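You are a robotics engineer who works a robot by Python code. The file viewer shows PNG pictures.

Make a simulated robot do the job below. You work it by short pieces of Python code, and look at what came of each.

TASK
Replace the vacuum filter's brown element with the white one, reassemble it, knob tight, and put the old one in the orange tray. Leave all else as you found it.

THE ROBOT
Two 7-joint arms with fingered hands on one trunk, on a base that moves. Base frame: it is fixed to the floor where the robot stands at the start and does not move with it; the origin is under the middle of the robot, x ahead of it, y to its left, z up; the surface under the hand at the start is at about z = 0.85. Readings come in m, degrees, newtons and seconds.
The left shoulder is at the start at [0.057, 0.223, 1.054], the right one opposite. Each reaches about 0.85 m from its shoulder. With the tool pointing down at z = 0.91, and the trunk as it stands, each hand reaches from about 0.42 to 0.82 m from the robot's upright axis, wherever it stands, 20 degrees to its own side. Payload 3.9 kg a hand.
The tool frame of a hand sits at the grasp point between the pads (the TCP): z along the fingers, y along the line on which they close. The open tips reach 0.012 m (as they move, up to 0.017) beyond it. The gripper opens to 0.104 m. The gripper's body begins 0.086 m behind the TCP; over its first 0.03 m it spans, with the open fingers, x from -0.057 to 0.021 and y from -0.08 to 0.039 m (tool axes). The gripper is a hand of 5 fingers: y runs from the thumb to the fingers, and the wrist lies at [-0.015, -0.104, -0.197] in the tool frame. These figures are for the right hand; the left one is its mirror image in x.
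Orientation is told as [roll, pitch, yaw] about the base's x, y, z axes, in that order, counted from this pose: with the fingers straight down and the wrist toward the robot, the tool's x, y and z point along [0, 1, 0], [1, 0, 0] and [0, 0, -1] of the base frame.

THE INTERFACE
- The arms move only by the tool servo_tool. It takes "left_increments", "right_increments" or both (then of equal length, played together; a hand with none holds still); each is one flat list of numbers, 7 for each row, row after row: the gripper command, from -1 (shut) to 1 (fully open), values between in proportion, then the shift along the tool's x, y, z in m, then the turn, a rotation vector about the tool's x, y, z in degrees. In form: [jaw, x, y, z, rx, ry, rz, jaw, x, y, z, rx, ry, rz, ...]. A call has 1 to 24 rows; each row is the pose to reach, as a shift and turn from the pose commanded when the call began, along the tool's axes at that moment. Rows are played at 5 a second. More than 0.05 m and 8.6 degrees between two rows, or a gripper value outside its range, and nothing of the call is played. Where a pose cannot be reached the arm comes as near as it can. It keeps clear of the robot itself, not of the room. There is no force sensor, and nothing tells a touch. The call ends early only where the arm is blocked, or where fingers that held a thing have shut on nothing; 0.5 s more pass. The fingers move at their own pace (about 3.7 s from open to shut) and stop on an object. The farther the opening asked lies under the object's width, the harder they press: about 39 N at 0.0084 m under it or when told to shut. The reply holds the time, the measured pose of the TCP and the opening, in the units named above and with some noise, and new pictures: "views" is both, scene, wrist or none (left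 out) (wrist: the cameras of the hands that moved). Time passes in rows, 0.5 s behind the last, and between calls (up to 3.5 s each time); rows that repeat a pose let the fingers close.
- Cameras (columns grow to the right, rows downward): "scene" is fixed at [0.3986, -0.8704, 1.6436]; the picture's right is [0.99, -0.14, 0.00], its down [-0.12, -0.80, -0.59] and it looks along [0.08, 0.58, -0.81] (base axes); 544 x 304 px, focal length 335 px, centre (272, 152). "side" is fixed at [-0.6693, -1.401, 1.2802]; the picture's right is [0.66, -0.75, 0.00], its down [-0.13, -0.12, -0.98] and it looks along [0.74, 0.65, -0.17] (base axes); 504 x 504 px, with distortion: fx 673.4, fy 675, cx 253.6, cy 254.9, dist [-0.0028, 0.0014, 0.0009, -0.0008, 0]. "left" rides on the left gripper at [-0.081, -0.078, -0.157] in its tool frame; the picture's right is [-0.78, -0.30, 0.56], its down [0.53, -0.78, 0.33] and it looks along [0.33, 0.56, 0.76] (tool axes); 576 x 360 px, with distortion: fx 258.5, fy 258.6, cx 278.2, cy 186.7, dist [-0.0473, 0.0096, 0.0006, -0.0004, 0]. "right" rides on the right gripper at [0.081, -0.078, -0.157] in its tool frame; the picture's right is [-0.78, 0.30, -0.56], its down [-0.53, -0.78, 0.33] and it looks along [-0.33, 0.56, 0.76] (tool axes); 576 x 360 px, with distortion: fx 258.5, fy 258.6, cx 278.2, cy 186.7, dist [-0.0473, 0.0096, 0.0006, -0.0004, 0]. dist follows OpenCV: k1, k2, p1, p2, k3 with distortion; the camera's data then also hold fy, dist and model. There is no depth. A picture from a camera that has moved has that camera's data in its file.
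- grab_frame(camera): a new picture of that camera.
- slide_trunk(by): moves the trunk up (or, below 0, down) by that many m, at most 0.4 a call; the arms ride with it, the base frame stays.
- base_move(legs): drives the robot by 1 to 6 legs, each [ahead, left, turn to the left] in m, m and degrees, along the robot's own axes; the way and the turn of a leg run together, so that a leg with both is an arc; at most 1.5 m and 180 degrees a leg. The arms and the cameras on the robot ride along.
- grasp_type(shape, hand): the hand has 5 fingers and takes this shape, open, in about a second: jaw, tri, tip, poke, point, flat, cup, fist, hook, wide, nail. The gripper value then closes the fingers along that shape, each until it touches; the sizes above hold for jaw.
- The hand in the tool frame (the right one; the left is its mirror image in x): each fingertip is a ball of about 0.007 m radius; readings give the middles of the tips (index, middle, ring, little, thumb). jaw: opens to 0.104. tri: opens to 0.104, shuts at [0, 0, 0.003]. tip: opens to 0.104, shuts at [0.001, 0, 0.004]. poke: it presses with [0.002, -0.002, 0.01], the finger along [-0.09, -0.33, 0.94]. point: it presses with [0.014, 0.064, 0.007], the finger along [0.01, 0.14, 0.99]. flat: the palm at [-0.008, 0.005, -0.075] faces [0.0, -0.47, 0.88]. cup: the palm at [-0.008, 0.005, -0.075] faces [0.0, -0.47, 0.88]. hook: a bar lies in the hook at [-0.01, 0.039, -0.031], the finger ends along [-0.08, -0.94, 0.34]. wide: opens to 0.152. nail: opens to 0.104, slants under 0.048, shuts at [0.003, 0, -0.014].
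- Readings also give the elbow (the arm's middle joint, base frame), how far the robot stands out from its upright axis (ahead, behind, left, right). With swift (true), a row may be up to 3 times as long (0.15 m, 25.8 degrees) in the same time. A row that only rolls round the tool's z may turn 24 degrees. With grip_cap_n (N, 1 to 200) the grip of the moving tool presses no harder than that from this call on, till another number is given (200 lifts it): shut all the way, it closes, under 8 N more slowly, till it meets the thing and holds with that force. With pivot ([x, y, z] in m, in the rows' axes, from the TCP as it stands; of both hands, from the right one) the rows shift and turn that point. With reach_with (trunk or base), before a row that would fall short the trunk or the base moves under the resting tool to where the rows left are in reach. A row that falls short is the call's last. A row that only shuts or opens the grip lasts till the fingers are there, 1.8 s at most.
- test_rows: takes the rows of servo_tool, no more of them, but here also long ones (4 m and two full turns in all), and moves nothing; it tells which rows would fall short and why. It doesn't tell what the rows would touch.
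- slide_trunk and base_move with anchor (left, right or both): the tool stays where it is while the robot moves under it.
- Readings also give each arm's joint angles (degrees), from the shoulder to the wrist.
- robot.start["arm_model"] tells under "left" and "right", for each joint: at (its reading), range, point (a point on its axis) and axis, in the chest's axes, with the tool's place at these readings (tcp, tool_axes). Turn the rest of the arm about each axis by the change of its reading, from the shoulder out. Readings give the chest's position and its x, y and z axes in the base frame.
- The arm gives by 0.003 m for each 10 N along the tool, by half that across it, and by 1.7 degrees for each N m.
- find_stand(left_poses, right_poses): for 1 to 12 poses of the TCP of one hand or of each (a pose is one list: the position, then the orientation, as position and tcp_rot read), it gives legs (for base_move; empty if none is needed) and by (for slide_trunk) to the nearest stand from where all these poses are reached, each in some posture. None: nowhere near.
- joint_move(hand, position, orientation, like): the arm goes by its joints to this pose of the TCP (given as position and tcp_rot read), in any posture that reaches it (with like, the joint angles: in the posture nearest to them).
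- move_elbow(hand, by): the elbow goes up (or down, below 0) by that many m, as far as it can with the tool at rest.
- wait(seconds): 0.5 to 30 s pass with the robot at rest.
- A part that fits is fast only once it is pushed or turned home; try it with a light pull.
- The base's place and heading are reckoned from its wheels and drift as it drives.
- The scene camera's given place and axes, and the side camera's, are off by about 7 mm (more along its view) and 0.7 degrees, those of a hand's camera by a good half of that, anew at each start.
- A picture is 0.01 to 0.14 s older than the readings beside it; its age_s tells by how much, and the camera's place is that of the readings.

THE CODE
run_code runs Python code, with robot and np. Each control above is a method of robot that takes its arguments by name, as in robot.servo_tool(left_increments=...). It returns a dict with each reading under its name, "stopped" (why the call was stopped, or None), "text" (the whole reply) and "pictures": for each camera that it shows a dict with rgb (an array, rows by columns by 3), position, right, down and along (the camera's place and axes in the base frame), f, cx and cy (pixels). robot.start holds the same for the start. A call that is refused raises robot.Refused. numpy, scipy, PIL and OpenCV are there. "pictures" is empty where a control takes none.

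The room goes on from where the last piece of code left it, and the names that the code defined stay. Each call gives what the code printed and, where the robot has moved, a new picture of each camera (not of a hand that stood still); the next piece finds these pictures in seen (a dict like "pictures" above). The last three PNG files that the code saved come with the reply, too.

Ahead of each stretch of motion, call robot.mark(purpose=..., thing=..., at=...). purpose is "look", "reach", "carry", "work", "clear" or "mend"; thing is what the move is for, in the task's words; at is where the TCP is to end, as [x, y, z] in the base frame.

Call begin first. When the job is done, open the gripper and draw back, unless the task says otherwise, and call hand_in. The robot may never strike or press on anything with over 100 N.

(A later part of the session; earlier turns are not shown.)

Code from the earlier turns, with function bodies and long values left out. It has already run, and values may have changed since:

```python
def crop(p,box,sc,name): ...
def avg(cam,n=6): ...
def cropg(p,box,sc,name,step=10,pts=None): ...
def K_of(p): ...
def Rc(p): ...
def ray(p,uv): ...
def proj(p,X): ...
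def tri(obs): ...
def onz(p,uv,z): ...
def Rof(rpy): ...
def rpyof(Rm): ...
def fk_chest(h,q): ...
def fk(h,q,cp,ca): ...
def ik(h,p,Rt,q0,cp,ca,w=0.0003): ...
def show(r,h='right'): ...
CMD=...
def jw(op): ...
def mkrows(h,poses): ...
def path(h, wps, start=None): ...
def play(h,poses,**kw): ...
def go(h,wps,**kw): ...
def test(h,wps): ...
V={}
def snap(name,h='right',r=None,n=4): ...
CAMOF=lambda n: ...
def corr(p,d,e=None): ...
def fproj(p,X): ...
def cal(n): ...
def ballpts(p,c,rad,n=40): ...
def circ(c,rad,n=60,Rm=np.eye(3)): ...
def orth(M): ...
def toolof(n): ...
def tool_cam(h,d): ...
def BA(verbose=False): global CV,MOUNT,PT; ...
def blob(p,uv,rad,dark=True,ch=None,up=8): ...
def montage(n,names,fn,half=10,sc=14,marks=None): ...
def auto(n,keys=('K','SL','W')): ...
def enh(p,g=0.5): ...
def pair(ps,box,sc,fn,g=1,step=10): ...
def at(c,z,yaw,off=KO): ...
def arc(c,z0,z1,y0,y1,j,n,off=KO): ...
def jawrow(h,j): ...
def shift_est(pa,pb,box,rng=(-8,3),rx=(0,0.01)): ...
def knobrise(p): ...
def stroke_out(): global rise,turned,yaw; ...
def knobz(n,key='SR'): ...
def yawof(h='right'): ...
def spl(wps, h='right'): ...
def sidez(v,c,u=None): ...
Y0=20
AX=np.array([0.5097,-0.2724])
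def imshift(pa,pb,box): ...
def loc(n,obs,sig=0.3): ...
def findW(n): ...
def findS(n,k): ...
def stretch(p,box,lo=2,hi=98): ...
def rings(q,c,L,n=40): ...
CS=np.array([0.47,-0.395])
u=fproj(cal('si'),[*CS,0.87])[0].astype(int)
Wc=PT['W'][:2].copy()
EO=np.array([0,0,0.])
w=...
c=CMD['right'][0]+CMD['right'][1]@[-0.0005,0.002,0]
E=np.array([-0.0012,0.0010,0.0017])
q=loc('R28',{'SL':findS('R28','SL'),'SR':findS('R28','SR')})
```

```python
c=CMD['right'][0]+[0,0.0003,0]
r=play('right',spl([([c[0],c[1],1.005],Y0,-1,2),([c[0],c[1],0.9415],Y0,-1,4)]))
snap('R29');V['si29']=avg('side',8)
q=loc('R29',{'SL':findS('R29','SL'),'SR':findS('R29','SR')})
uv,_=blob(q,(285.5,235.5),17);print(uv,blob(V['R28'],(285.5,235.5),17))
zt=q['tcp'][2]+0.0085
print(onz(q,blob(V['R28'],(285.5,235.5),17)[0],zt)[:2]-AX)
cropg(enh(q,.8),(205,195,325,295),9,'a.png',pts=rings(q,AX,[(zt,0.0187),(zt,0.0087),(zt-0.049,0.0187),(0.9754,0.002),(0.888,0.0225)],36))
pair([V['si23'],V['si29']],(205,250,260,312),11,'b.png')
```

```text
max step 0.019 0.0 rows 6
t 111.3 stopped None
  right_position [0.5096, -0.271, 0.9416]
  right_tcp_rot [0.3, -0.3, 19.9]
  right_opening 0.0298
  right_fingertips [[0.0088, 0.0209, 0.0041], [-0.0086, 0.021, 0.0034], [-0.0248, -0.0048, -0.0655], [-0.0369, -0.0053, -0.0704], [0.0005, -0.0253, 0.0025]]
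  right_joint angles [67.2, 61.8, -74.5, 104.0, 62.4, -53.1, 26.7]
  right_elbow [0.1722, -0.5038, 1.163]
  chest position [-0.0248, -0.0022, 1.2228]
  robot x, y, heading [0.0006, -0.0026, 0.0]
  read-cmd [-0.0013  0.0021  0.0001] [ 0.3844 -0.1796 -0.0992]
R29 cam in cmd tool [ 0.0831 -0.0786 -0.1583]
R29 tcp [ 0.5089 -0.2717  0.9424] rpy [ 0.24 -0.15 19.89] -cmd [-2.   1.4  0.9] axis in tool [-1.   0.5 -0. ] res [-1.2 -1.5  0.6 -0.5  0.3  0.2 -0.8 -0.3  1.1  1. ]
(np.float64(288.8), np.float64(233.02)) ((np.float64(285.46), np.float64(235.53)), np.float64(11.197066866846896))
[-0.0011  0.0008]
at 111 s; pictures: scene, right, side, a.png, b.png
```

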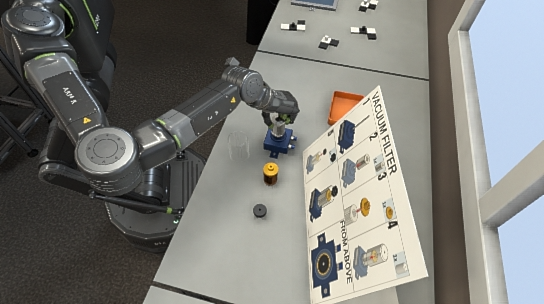

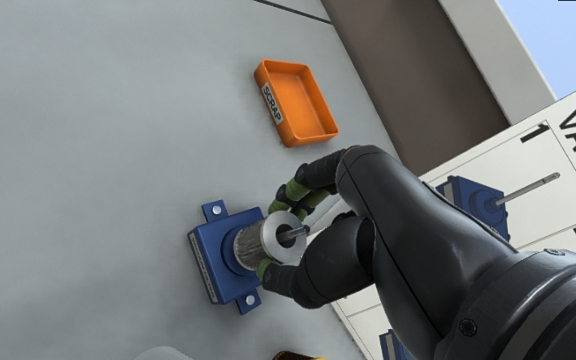

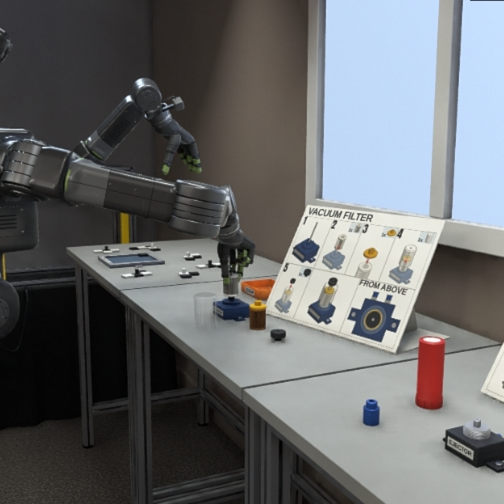

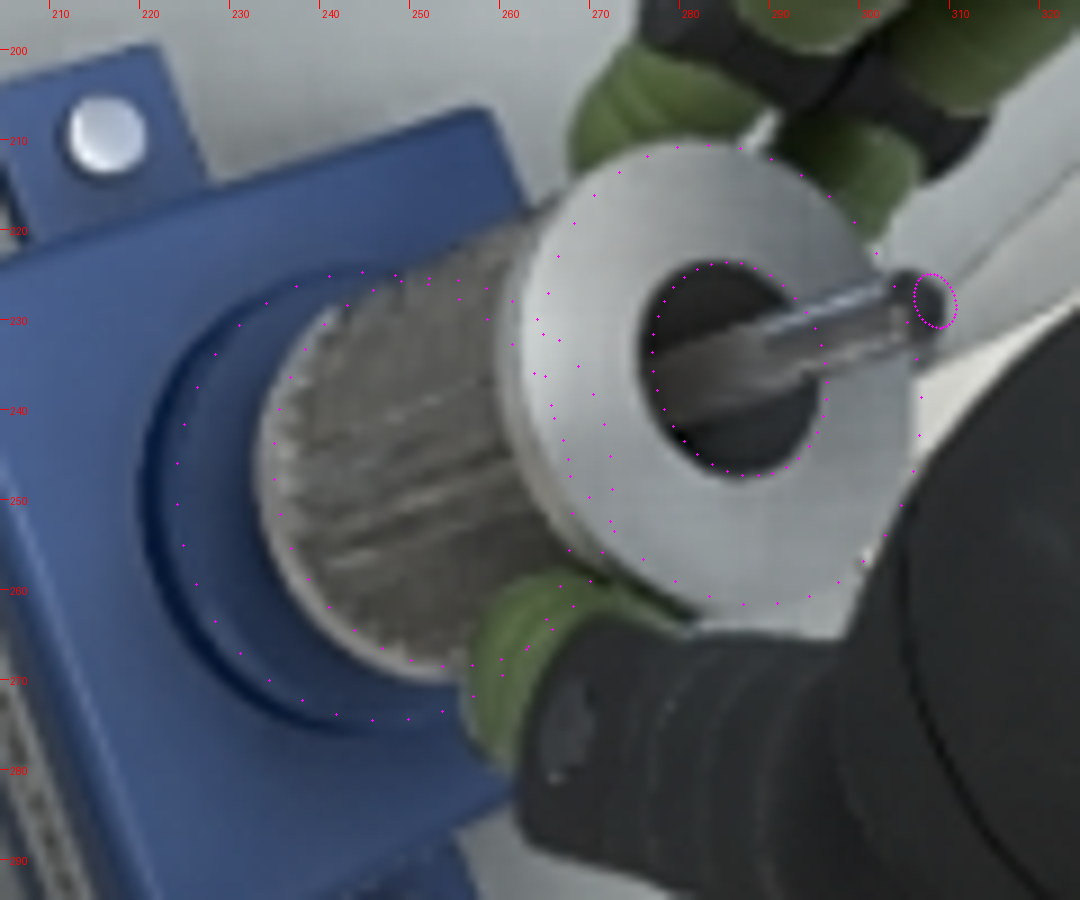

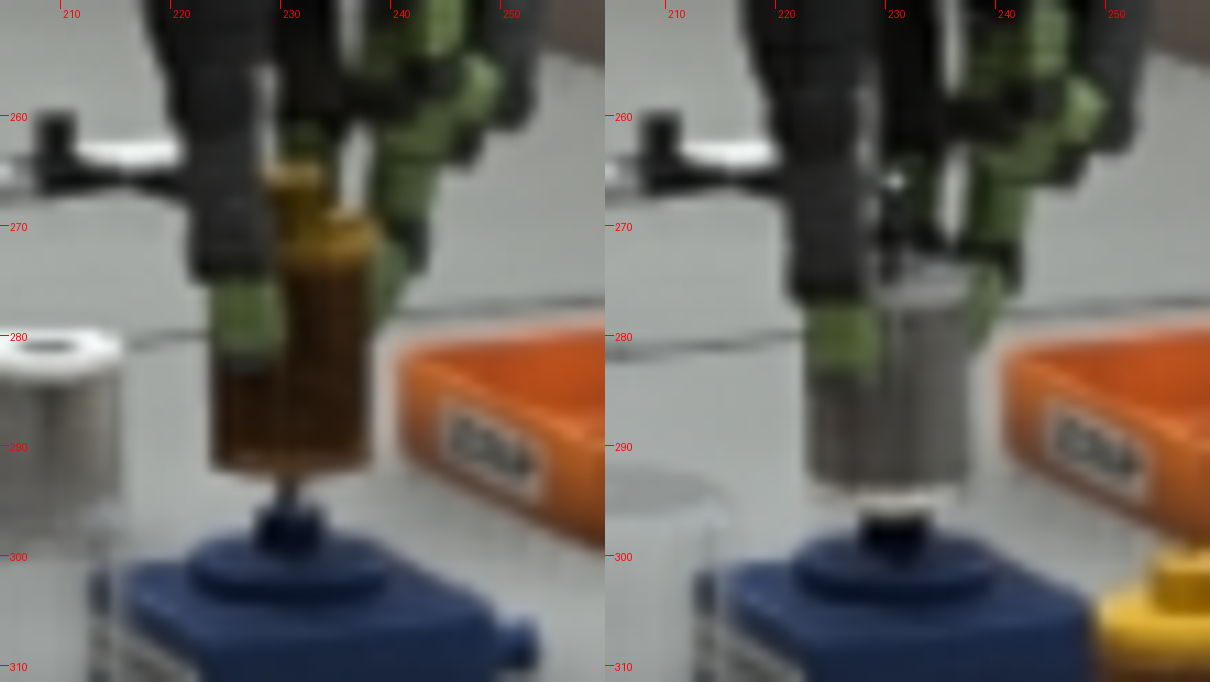

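```python
c=CMD['right'][0]+[0.0012,-0.0012,0]
robot.mark(purpose='work',thing='white element',at=[*AX,0.927])
r=play('right',spl([([c[0],c[1],0.940],Y0,-1,1),([c[0],c[1],0.925],Y0,-1,5)]))
snap('R30');V['si30']=avg('side',8)
q=loc('R30',{'SL':findS('R30','SL')})
cropg(enh(q,.8),(205,195,325,295),9,'a.png',pts=rings(q,AX,[(0.937,0.0187),(0.937,0.0087),(0.888,0.0187),(0.9754,0.002)],36))
pair([V['si15'],V['si30']],(205,250,260,312),11,'b.png')
pair([V['R22'],V['R30']],(205,195,335,290),6,'c.png',0.8)
```

```text
max step 0.004 0.0 rows 6
t 112.9 stopped None
  right_position [0.511, -0.2732, 0.9293]
  right_tcp_rot [0.2, -0.4, 19.9]
  right_opening 0.0297
  right_fingertips [[0.0088, 0.0209, 0.0041], [-0.0084, 0.0208, 0.0046], [-0.0248, -0.0048, -0.0655], [-0.0369, -0.0053, -0.0704], [0.0005, -0.0253, 0.0025]]
  right_joint angles [67.3, 61.5, -76.9, 102.7, 61.6, -50.6, 27.0]
  right_elbow [0.1729, -0.501, 1.1592]
  chest position [-0.0251, -0.0027, 1.222]
  robot x, y, heading [0.0006, -0.0026, 0.0]
  read-cmd [-0.0011  0.0011  0.0043] [ 0.3245 -0.3078 -0.0993]
R30 cam in cmd tool [ 0.0824 -0.0796 -0.1616]
R30 tcp [ 0.5107 -0.2727  0.9294] rpy [ 0.22 -0.3  19.9 ] -cmd [-1.4  1.6  4.4] axis in tool [ 0.6 -0.8 -0. ] res [-0.   0.4 -0.   0.1  0.   0.  -0.1 -0.1]
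at 113 s; pictures: scene, right, side, a.png, b.png, c.png
```

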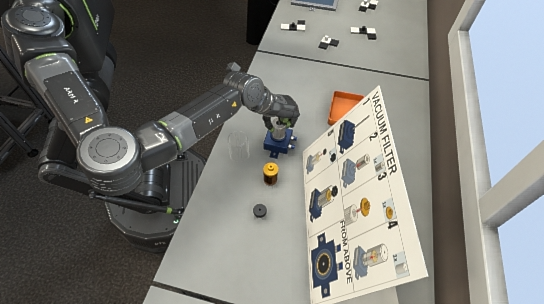

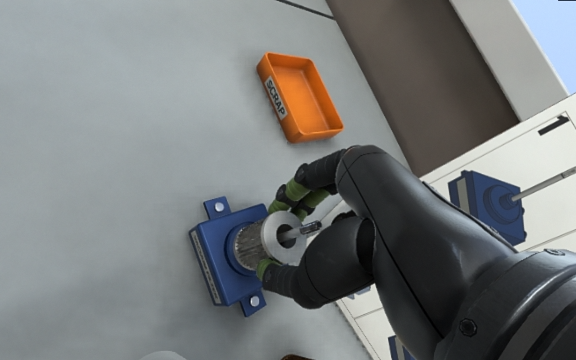

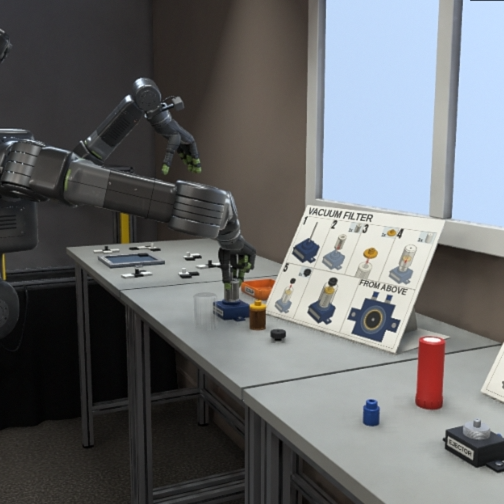

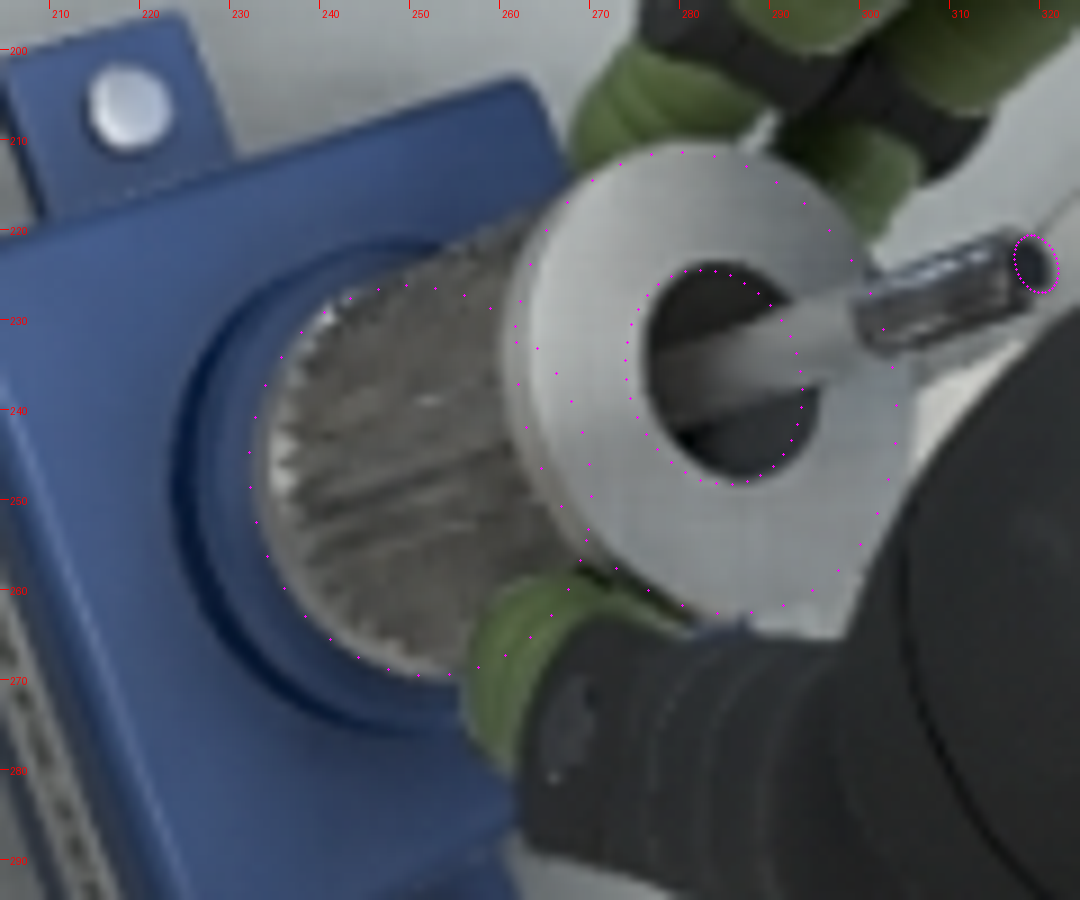

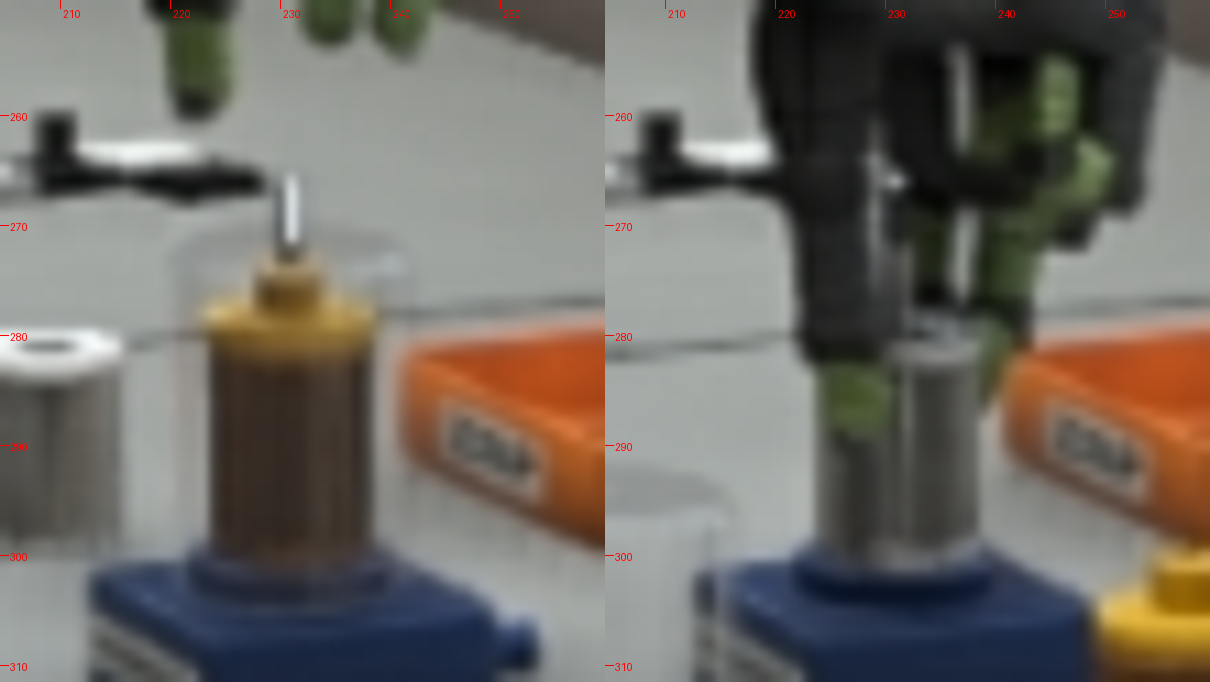

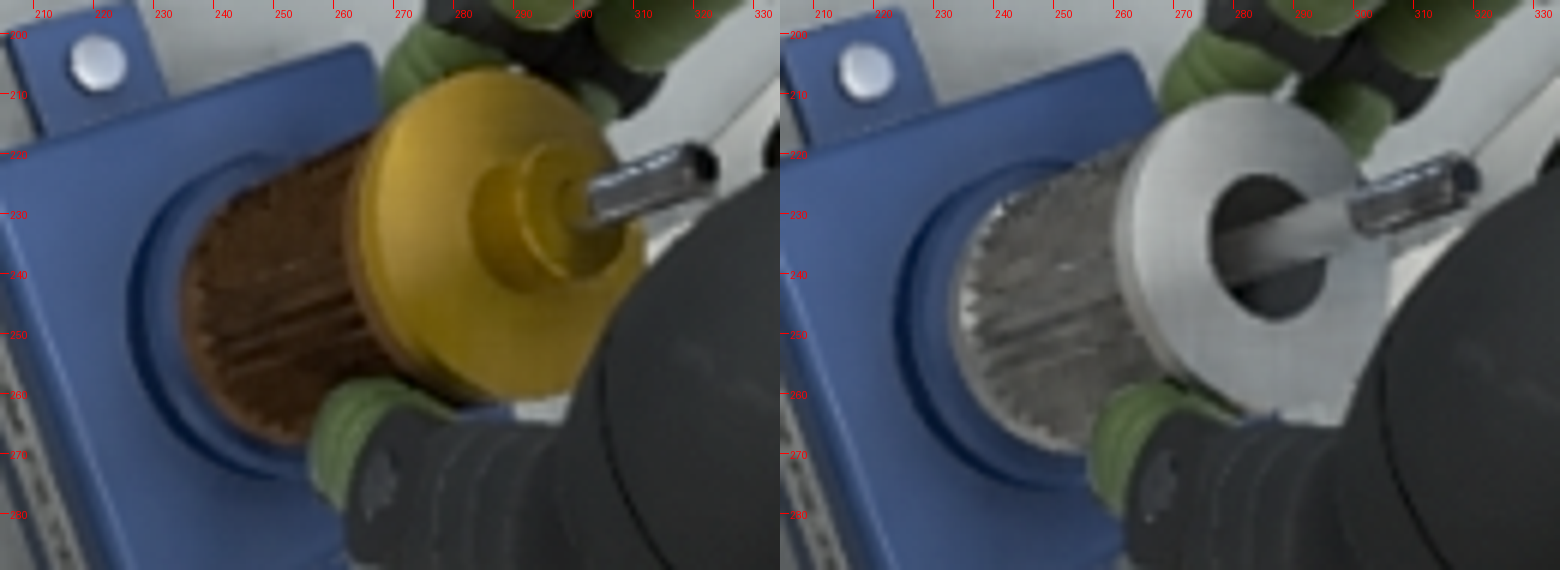

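```python
q=loc('R25',{'SR':findS('R25','SR'),'BBL':(246.0,148.0)})
uv,_=blob(q,(261.8,243.3),7);CP=onz(q,uv,0.916);print(uv,CP)
robot.mark(purpose='clear',thing='white element',at=[*AX,0.995])
c=CMD['right'][0].copy()
r=play('right',jawrow('right',jw(0.055))+spl([([c[0],c[1],0.992],Y0,jw(0.055),3)]))
snap('R31');V['si31']=avg('side',8)
robot.mark(purpose='reach',thing='yellow cap of the vacuum filter',at=[*CP[:2],0.9165])
E=np.array([-0.0008,0.0,0.0015])
r=play('right',spl([([0.485,-0.35,0.985],Y0,jw(0.04),3),(at(CP,0.935,Y0,EO)-E,Y0,jw(0.032),3),(at(CP,0.917,Y0,EO)-E,Y0,jw(0.030),3)]))
snap('R32');V['si32']=avg('side',8)
q=loc('R32',{'SR':findS('R32','SR')})
u0=fproj(q,CP)[0];uv,_=blob(q,u0,7.5);uv,_=blob(q,uv,7.5);X=onz(q,uv,0.916);print(uv,u0,X,'tool',q['Rt'].T@(X-q['tcp']))
cropg(enh(q,.8),(225,195,325,295),8,'a.png',pts=[uv])
cropg(V['si32'],(210,260,285,340),11,'b.png')
q=loc('R31',{'SR':findS('R31','SR'),'SL':findS('R31','SL')})
cropg(enh(q,.8),(185,205,295,305),8,'c.png',pts=rings(q,AX,[(0.938,0.0187),(0.938,0.0087),(0.888,0.0187),(0.9754,0.002)],36))
```

```text
R25 tcp [ 0.4691 -0.3954  0.9407] rpy [ 0.17 -0.2  19.86] -cmd [-0.9 -0.4  0.7] axis in tool [101.9  80.    0.6] res [ 0.7 -1.   0.6 -0.1 -0.3 -0.6 -0.5 -0.3  1.4  0.5]
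(np.float64(261.99), np.float64(243.51)) [ 0.4685 -0.3951  0.916 ]
max step 0.022 0.0 rows 3
t 115.1 stopped None
  right_position [0.5101, -0.2718, 0.994]
  right_tcp_rot [0.3, -0.3, 19.9]
  right_opening 0.055
  right_fingertips [[0.0086, 0.0344, 0.0044], [-0.0081, 0.0338, 0.004], [-0.0252, -0.0067, -0.0563], [-0.0364, -0.0082, -0.0623], [-0.0002, -0.0357, 0.0032]]
  right_joint angles [73.1, 62.7, -73.0, 105.6, 67.5, -58.9, 25.5]
  right_elbow [0.1744, -0.505, 1.1759]
  chest position [-0.0251, -0.0017, 1.2222]
  robot x, y, heading [0.0006, -0.0026, 0.0]
  read-cmd [-0.002   0.0025  0.002 ] [ 0.3844 -0.1796 -0.0992]
R31 cam in cmd tool [ 0.0828 -0.0786 -0.1579]
max step 0.031 0.0 rows 9
t 117.3 stopped None
  right_position [0.4688, -0.3938, 0.9182]
  right_tcp_rot [0.3, -0.3, 19.9]
  right_opening 0.0277
  right_fingertips [[0.0088, 0.0225, 0.0042], [-0.0084, 0.0227, 0.0039], [-0.0252, -0.0067, -0.0563], [-0.037, -0.0082, -0.0619], [0.0, -0.023, 0.0029]]
  right_joint angles [63.5, 77.5, -77.4, 100.3, 78.8, -40.2, 4.7]
  right_elbow [0.0949, -0.5385, 1.1871]
  chest position [-0.0257, -0.0023, 1.2235]
  robot x, y, heading [0.0006, -0.0026, 0.0]
  read-cmd [-0.0005  0.0013  0.0027] [ 0.3844 -0.1796 -0.0992]
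R32 cam in cmd tool [ 0.0808 -0.0777 -0.1589]
R32 tcp [ 0.4686 -0.3945  0.9173] rpy [ 0.26 -0.16 19.85] -cmd [-0.7  0.6  1.8] axis in tool [100.9  80.1   0.7] res [-0.9 -0.5 -0.6 -0.2  0.2  0.1 -0.2  0.5]
(np.float64(278.45), np.float64(238.5)) [278.7102 238.6668] [ 0.4685 -0.3949  0.916 ] tool [-0.0003 -0.0003  0.0013]
R31 tcp [ 0.5094 -0.272   0.9933] rpy [ 0.21 -0.15 19.89] -cmd [-2.7  2.3  1.3] axis in tool [-0.5  0.2 -0. ] res [-2.   0.2 -0.3  0.   0.7  0.1  0.2  0.9 -1.1 -0.4]
at 117 s; pictures: scene, right, side, a.png, b.png, c.png
```

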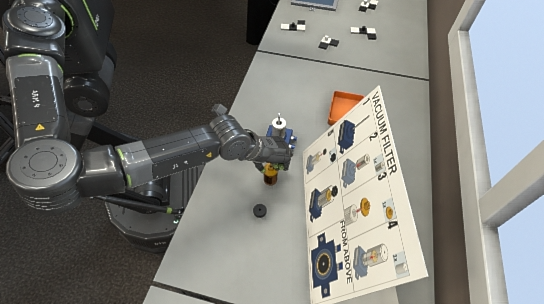

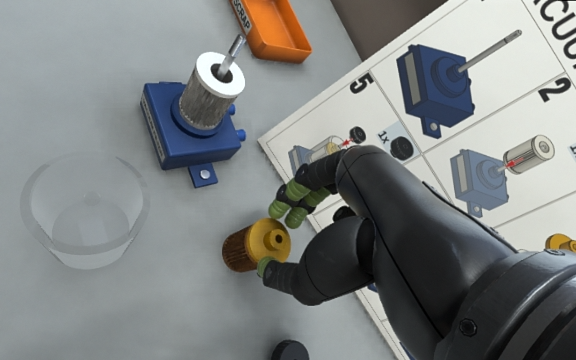

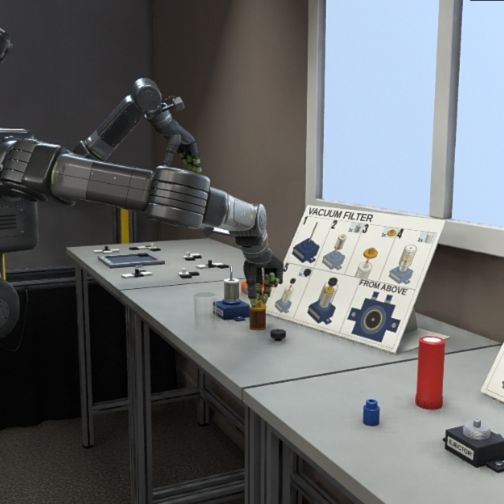

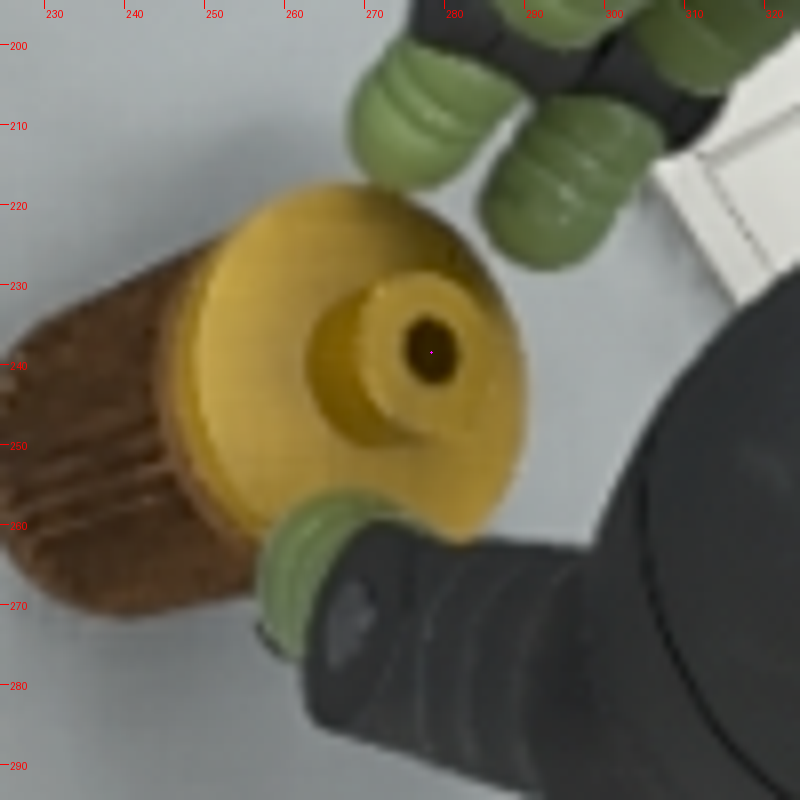

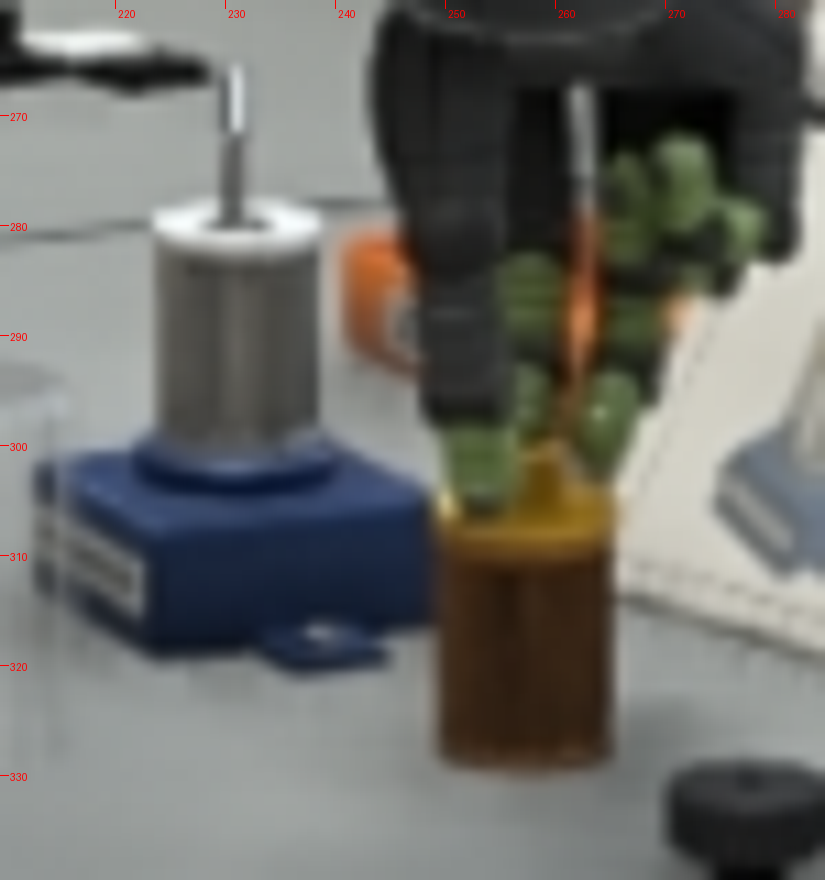

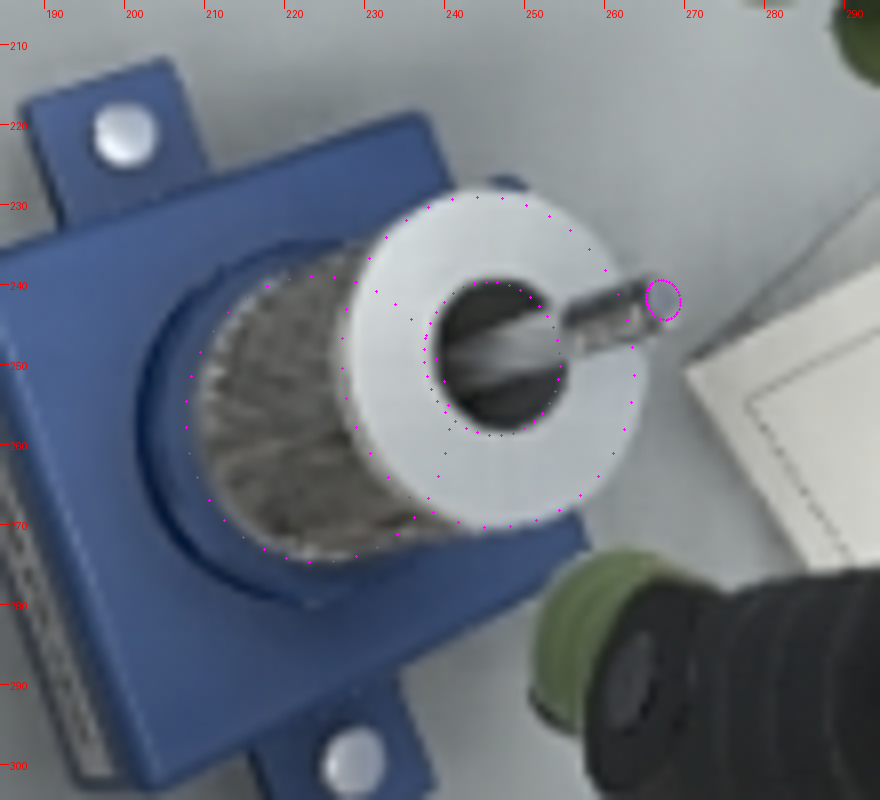

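```python
c=CMD['right'][0]+CMD['right'][1]@[0,-0.0008,0.001]
r=play('right',[(c,CMD['right'][1],jw(0.024)),(c,CMD['right'][1],-1)],grip_cap_n=10)
snap('R33');q=loc('R33',{'SR':findS('R33','SR')})
robot.mark(purpose='carry',thing='yellow cap of the vacuum filter',at=[*AX,0.955])
r=play('right',spl([(c+[0,0,0.025],Y0,-1,3)]))
snap('R34');V['si34']=avg('side',8)
pair([V['R33'],V['R34']],(215,200,315,290),7,'a.png',0.8)
pair([V['si32'],V['si34']],(235,275,280,335),14,'b.png')
```

```text
t 119.2 stopped None
  right_position [0.4678, -0.3952, 0.9179]
  right_tcp_rot [0.2, -0.3, 19.9]
  right_opening 0.0078
  right_fingertips [[0.0089, 0.0094, 0.0049], [-0.0089, 0.012, 0.0031], [-0.0253, -0.0072, -0.0603], [-0.0361, -0.0081, -0.0667], [0.0002, -0.0107, 0.0033]]
  right_joint angles [63.2, 77.7, -77.5, 100.3, 78.8, -39.8, 4.6]
  right_elbow [0.0927, -0.5383, 1.1864]
  chest position [-0.0258, -0.0024, 1.2234]
  robot x, y, heading [0.0006, -0.0026, 0.0]
  read-cmd [-0.0008  0.0002  0.0034] [ 0.2904 -0.2138 -0.0995]
R33 cam in cmd tool [ 0.0814 -0.0801 -0.1593]
R33 tcp [ 0.4668 -0.3954  0.9171] rpy [ 0.18 -0.18 19.86] -cmd [-1.7 -0.1  2.6] axis in tool [101.2  82.1   0.6] res [-0.5 -0.4 -0.3 -0.1  0.1  0.1 -0.1  0.3]
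max step 0.008 0.0 rows 3
t 120.2 stopped None
  right_position [0.4682, -0.3944, 0.9416]
  right_tcp_rot [0.3, -0.3, 19.9]
  right_opening 0.0069
  right_fingertips [[0.009, 0.0086, 0.0039], [-0.0089, 0.012, 0.0031], [-0.025, -0.0053, -0.0647], [-0.0378, -0.0053, -0.0702], [0.0002, -0.0107, 0.0033]]
  right_joint angles [65.2, 78.6, -75.6, 101.8, 80.2, -43.5, 4.6]
  right_elbow [0.0914, -0.539, 1.193]
  chest position [-0.0258, -0.0023, 1.2234]
  robot x, y, heading [0.0006, -0.0026, 0.0]
  read-cmd [-0.0004  0.001   0.0021] [ 0.3844 -0.1796 -0.0992]
R34 cam in cmd tool [ 0.0819 -0.0802 -0.1605]
at 120 s; pictures: scene, right, side, a.png, b.png
```

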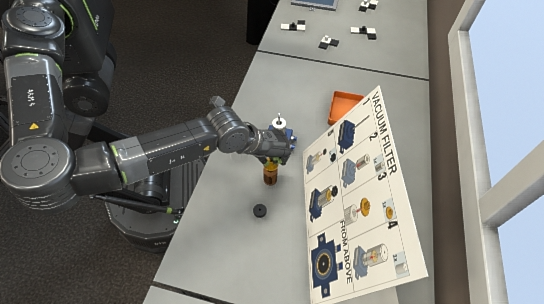

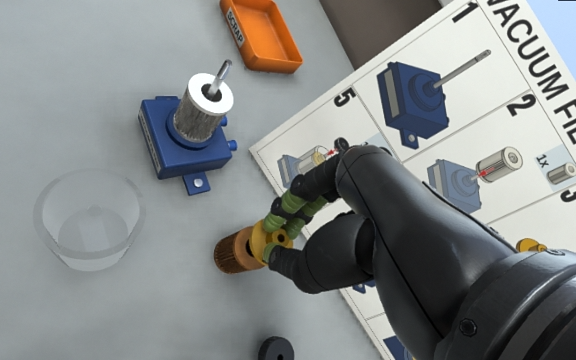

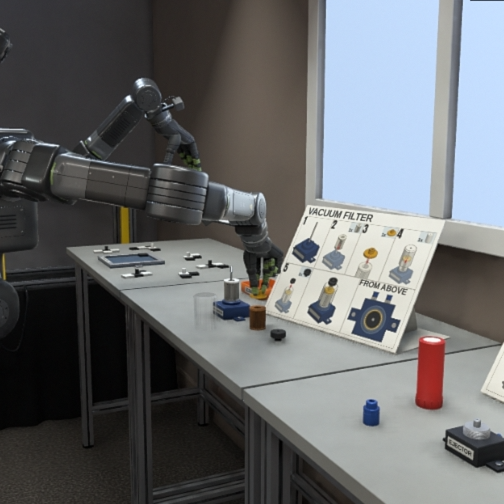

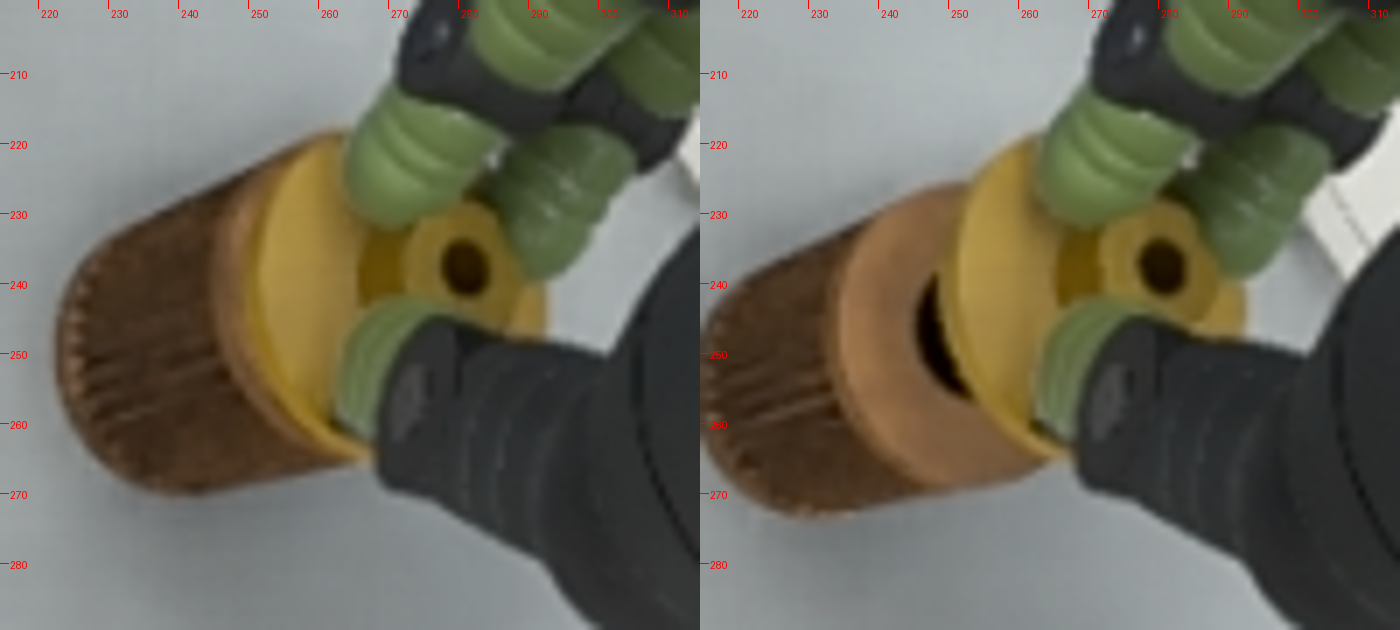

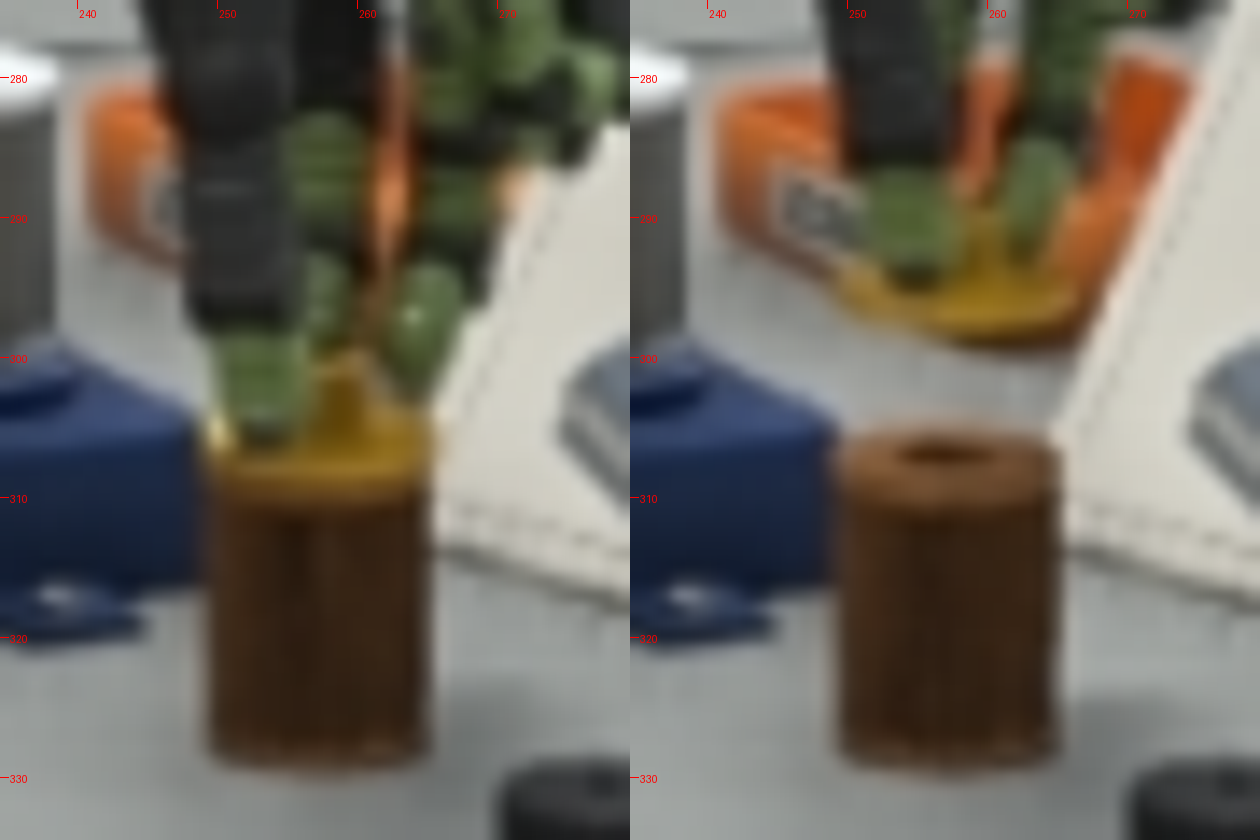

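```python
tc=tool_cam('right',MOUNT['right'])
uv,_=blob(V['R34'],(280.5,237.7),7);uv,_=blob(V['R34'],uv,7);CO=onz(tc,uv,0.001);print(uv,CO);CO[2]=0
E=np.array([-0.0018,0.0003,0.0018])
tgt=at(AX,0.998,Y0,CO)-E
r=play('right',spl([([0.49,-0.335,1.005],Y0,-1,3),([tgt[0],tgt[1],1.006],Y0,-1,3),(tgt,Y0,-1,2)]))
snap('R35',n=8);V['si35']=avg('side',8)
q=loc('R35',{'SR':findS('R35','SR'),'SL':findS('R35','SL')})
uv,_=blob(q,(280.5,237.7),7);uv,_=blob(q,uv,7);X=onz(q,uv,q['tcp'][2]-0.001);print(uv,'hole-axis',(X[:2]-AX)*1000)
dz=q['tcp'][2]-0.001-0.9545
cropg(enh(q,.8),(215,205,305,285),11,'a.png',pts=rings(q,AX,[(0.9545+dz,0.0035),(0.9545+dz,0.0078),(0.938+dz,0.0195),(0.938,0.0187)],36))
pair([V['si15'],V['si35']],(212,245,250,290),16,'b.png')
```

```text
(np.float64(280.75), np.float64(237.72)) [-0.0018  0.0011  0.001 ]
max step 0.038 0.0 rows 8
t 122.2 stopped None
  right_position [0.5094, -0.269, 0.9986]
  right_tcp_rot [0.3, -0.3, 19.9]
  right_opening 0.0074
  right_fingertips [[0.009, 0.0086, 0.0039], [-0.0089, 0.012, 0.0031], [-0.0244, -0.0045, -0.0657], [-0.0374, -0.0044, -0.0706], [0.0006, -0.0113, 0.0034]]
  right_joint angles [74.4, 62.6, -73.9, 105.9, 67.9, -59.3, 26.0]
  right_elbow [0.1736, -0.5058, 1.1813]
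  chest position [-0.0238, -0.0022, 1.223]
  robot x, y, heading [0.0006, -0.0026, 0.0]
  read-cmd [-0.0005  0.0024  0.0024] [ 0.3844 -0.1796 -0.0992]
R35 cam in cmd tool [ 0.0829 -0.0777 -0.1584]
R35 tcp [ 0.509  -0.2696  0.9983] rpy [ 0.22 -0.14 19.93] -cmd [-0.9  1.8  2.1] axis in tool [-2.9 -0.3 -0. ] res [-0.9 -1.2  0.4 -0.5  0.3  0.2  0.9  1.  -0.6 -0.3]
(np.float64(280.54), np.float64(237.4)) hole-axis [0.9303 1.7951]
at 122 s; pictures: scene, right, side, a.png, b.png
```

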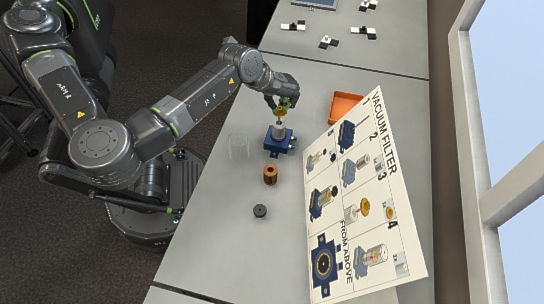

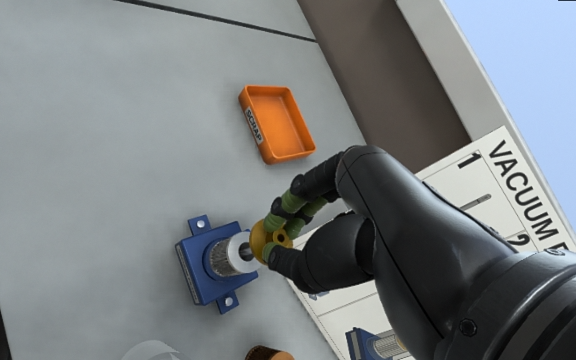

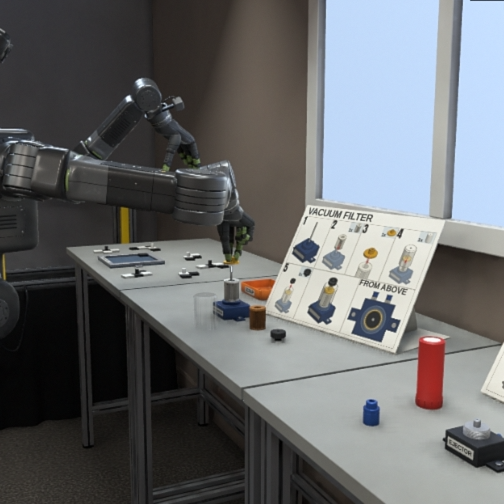

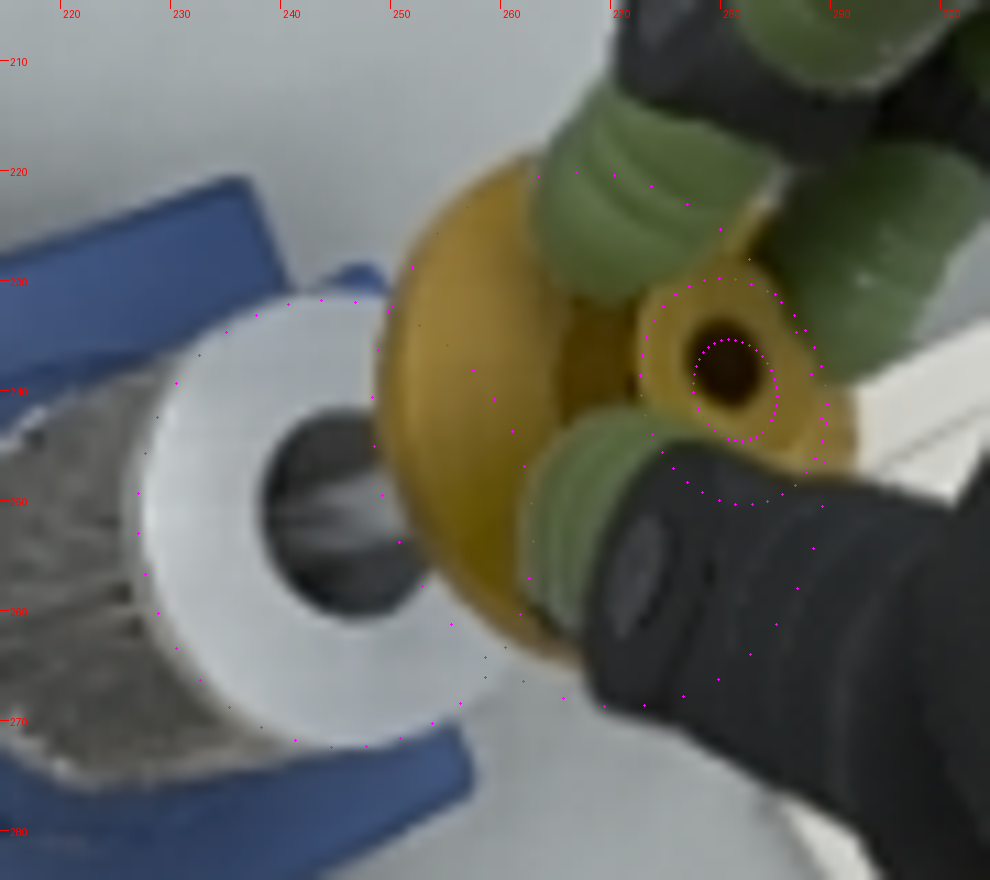

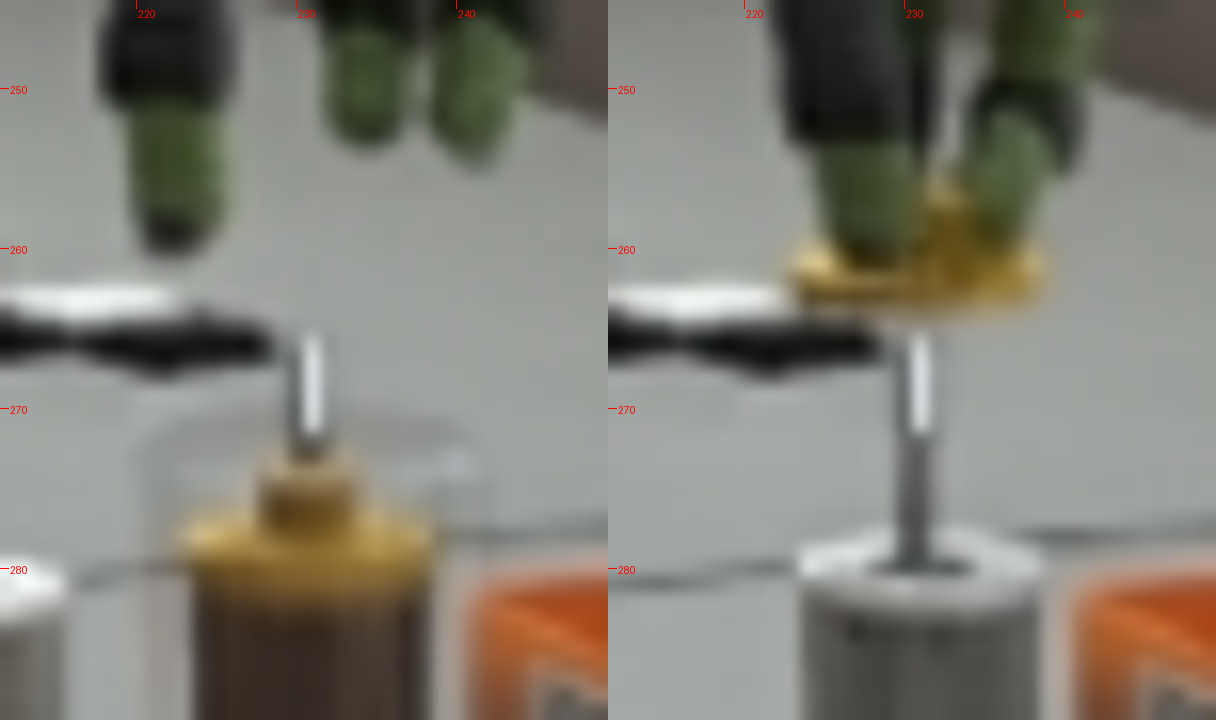

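```python
c=CMD['right'][0]+[-0.0014,-0.0016,-0.003]
r=play('right',spl([(c,Y0,-1,2)]))
def capcheck(n):
    snap(n,n=8);V['si'+n[1:]]=avg('side',8)
    q=loc(n,{'SR':findS(n,'SR'),'SL':findS(n,'SL')})
    uv,_=blob(q,(280.5,237.7),7);uv,_=blob(q,uv,7);X=onz(q,uv,q['tcp'][2]-0.001);print(uv,'hole-axis',(X[:2]-AX)*1000)
    dz=q['tcp'][2]-0.001-0.9545
    cropg(enh(q,.8),(215,205,305,285),11,'a.png',pts=rings(q,AX,[(0.9545+dz,0.0035),(0.9545+dz,0.0078),(0.938+dz,0.0195)],36))
    pair([V['si15'],V['si'+n[1:]]],(212,245,250,290),16,'b.png')
capcheck('R36')
```

```text
max step 0.002 0.0 rows 2
t 123.0 stopped None
  right_position [0.5075, -0.2709, 0.9969]
  right_tcp_rot [0.3, -0.3, 19.9]
  right_opening 0.0079
  right_fingertips [[0.0091, 0.008, 0.0038], [-0.0084, 0.0115, 0.0034], [-0.025, -0.0039, -0.0659], [-0.0374, -0.0044, -0.0706], [0.001, -0.0115, 0.003]]
  right_joint angles [74.0, 63.0, -73.9, 106.2, 67.7, -58.8, 26.0]
  right_elbow [0.1743, -0.5058, 1.1822]
  chest position [-0.024, -0.0023, 1.223]
  robot x, y, heading [0.0006, -0.0026, 0.0]
  read-cmd [-0.001   0.0021  0.0037] [ 0.3844 -0.1796 -0.0992]
R36 cam in cmd tool [ 0.0825 -0.0788 -0.1592]
R36 tcp [ 0.5068 -0.2712  0.9962] rpy [ 0.21 -0.21 19.89] -cmd [-1.6  1.7  3. ] axis in tool [-2.1  2.3  0. ] res [-1.1 -0.3 -0.  -0.2  0.4  0.1  0.4  0.7 -0.7 -0.2]
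(np.float64(280.58), np.float64(238.27)) hole-axis [-1.671  -0.3169]
at 123 s; pictures: scene, side, a.png, b.png
```

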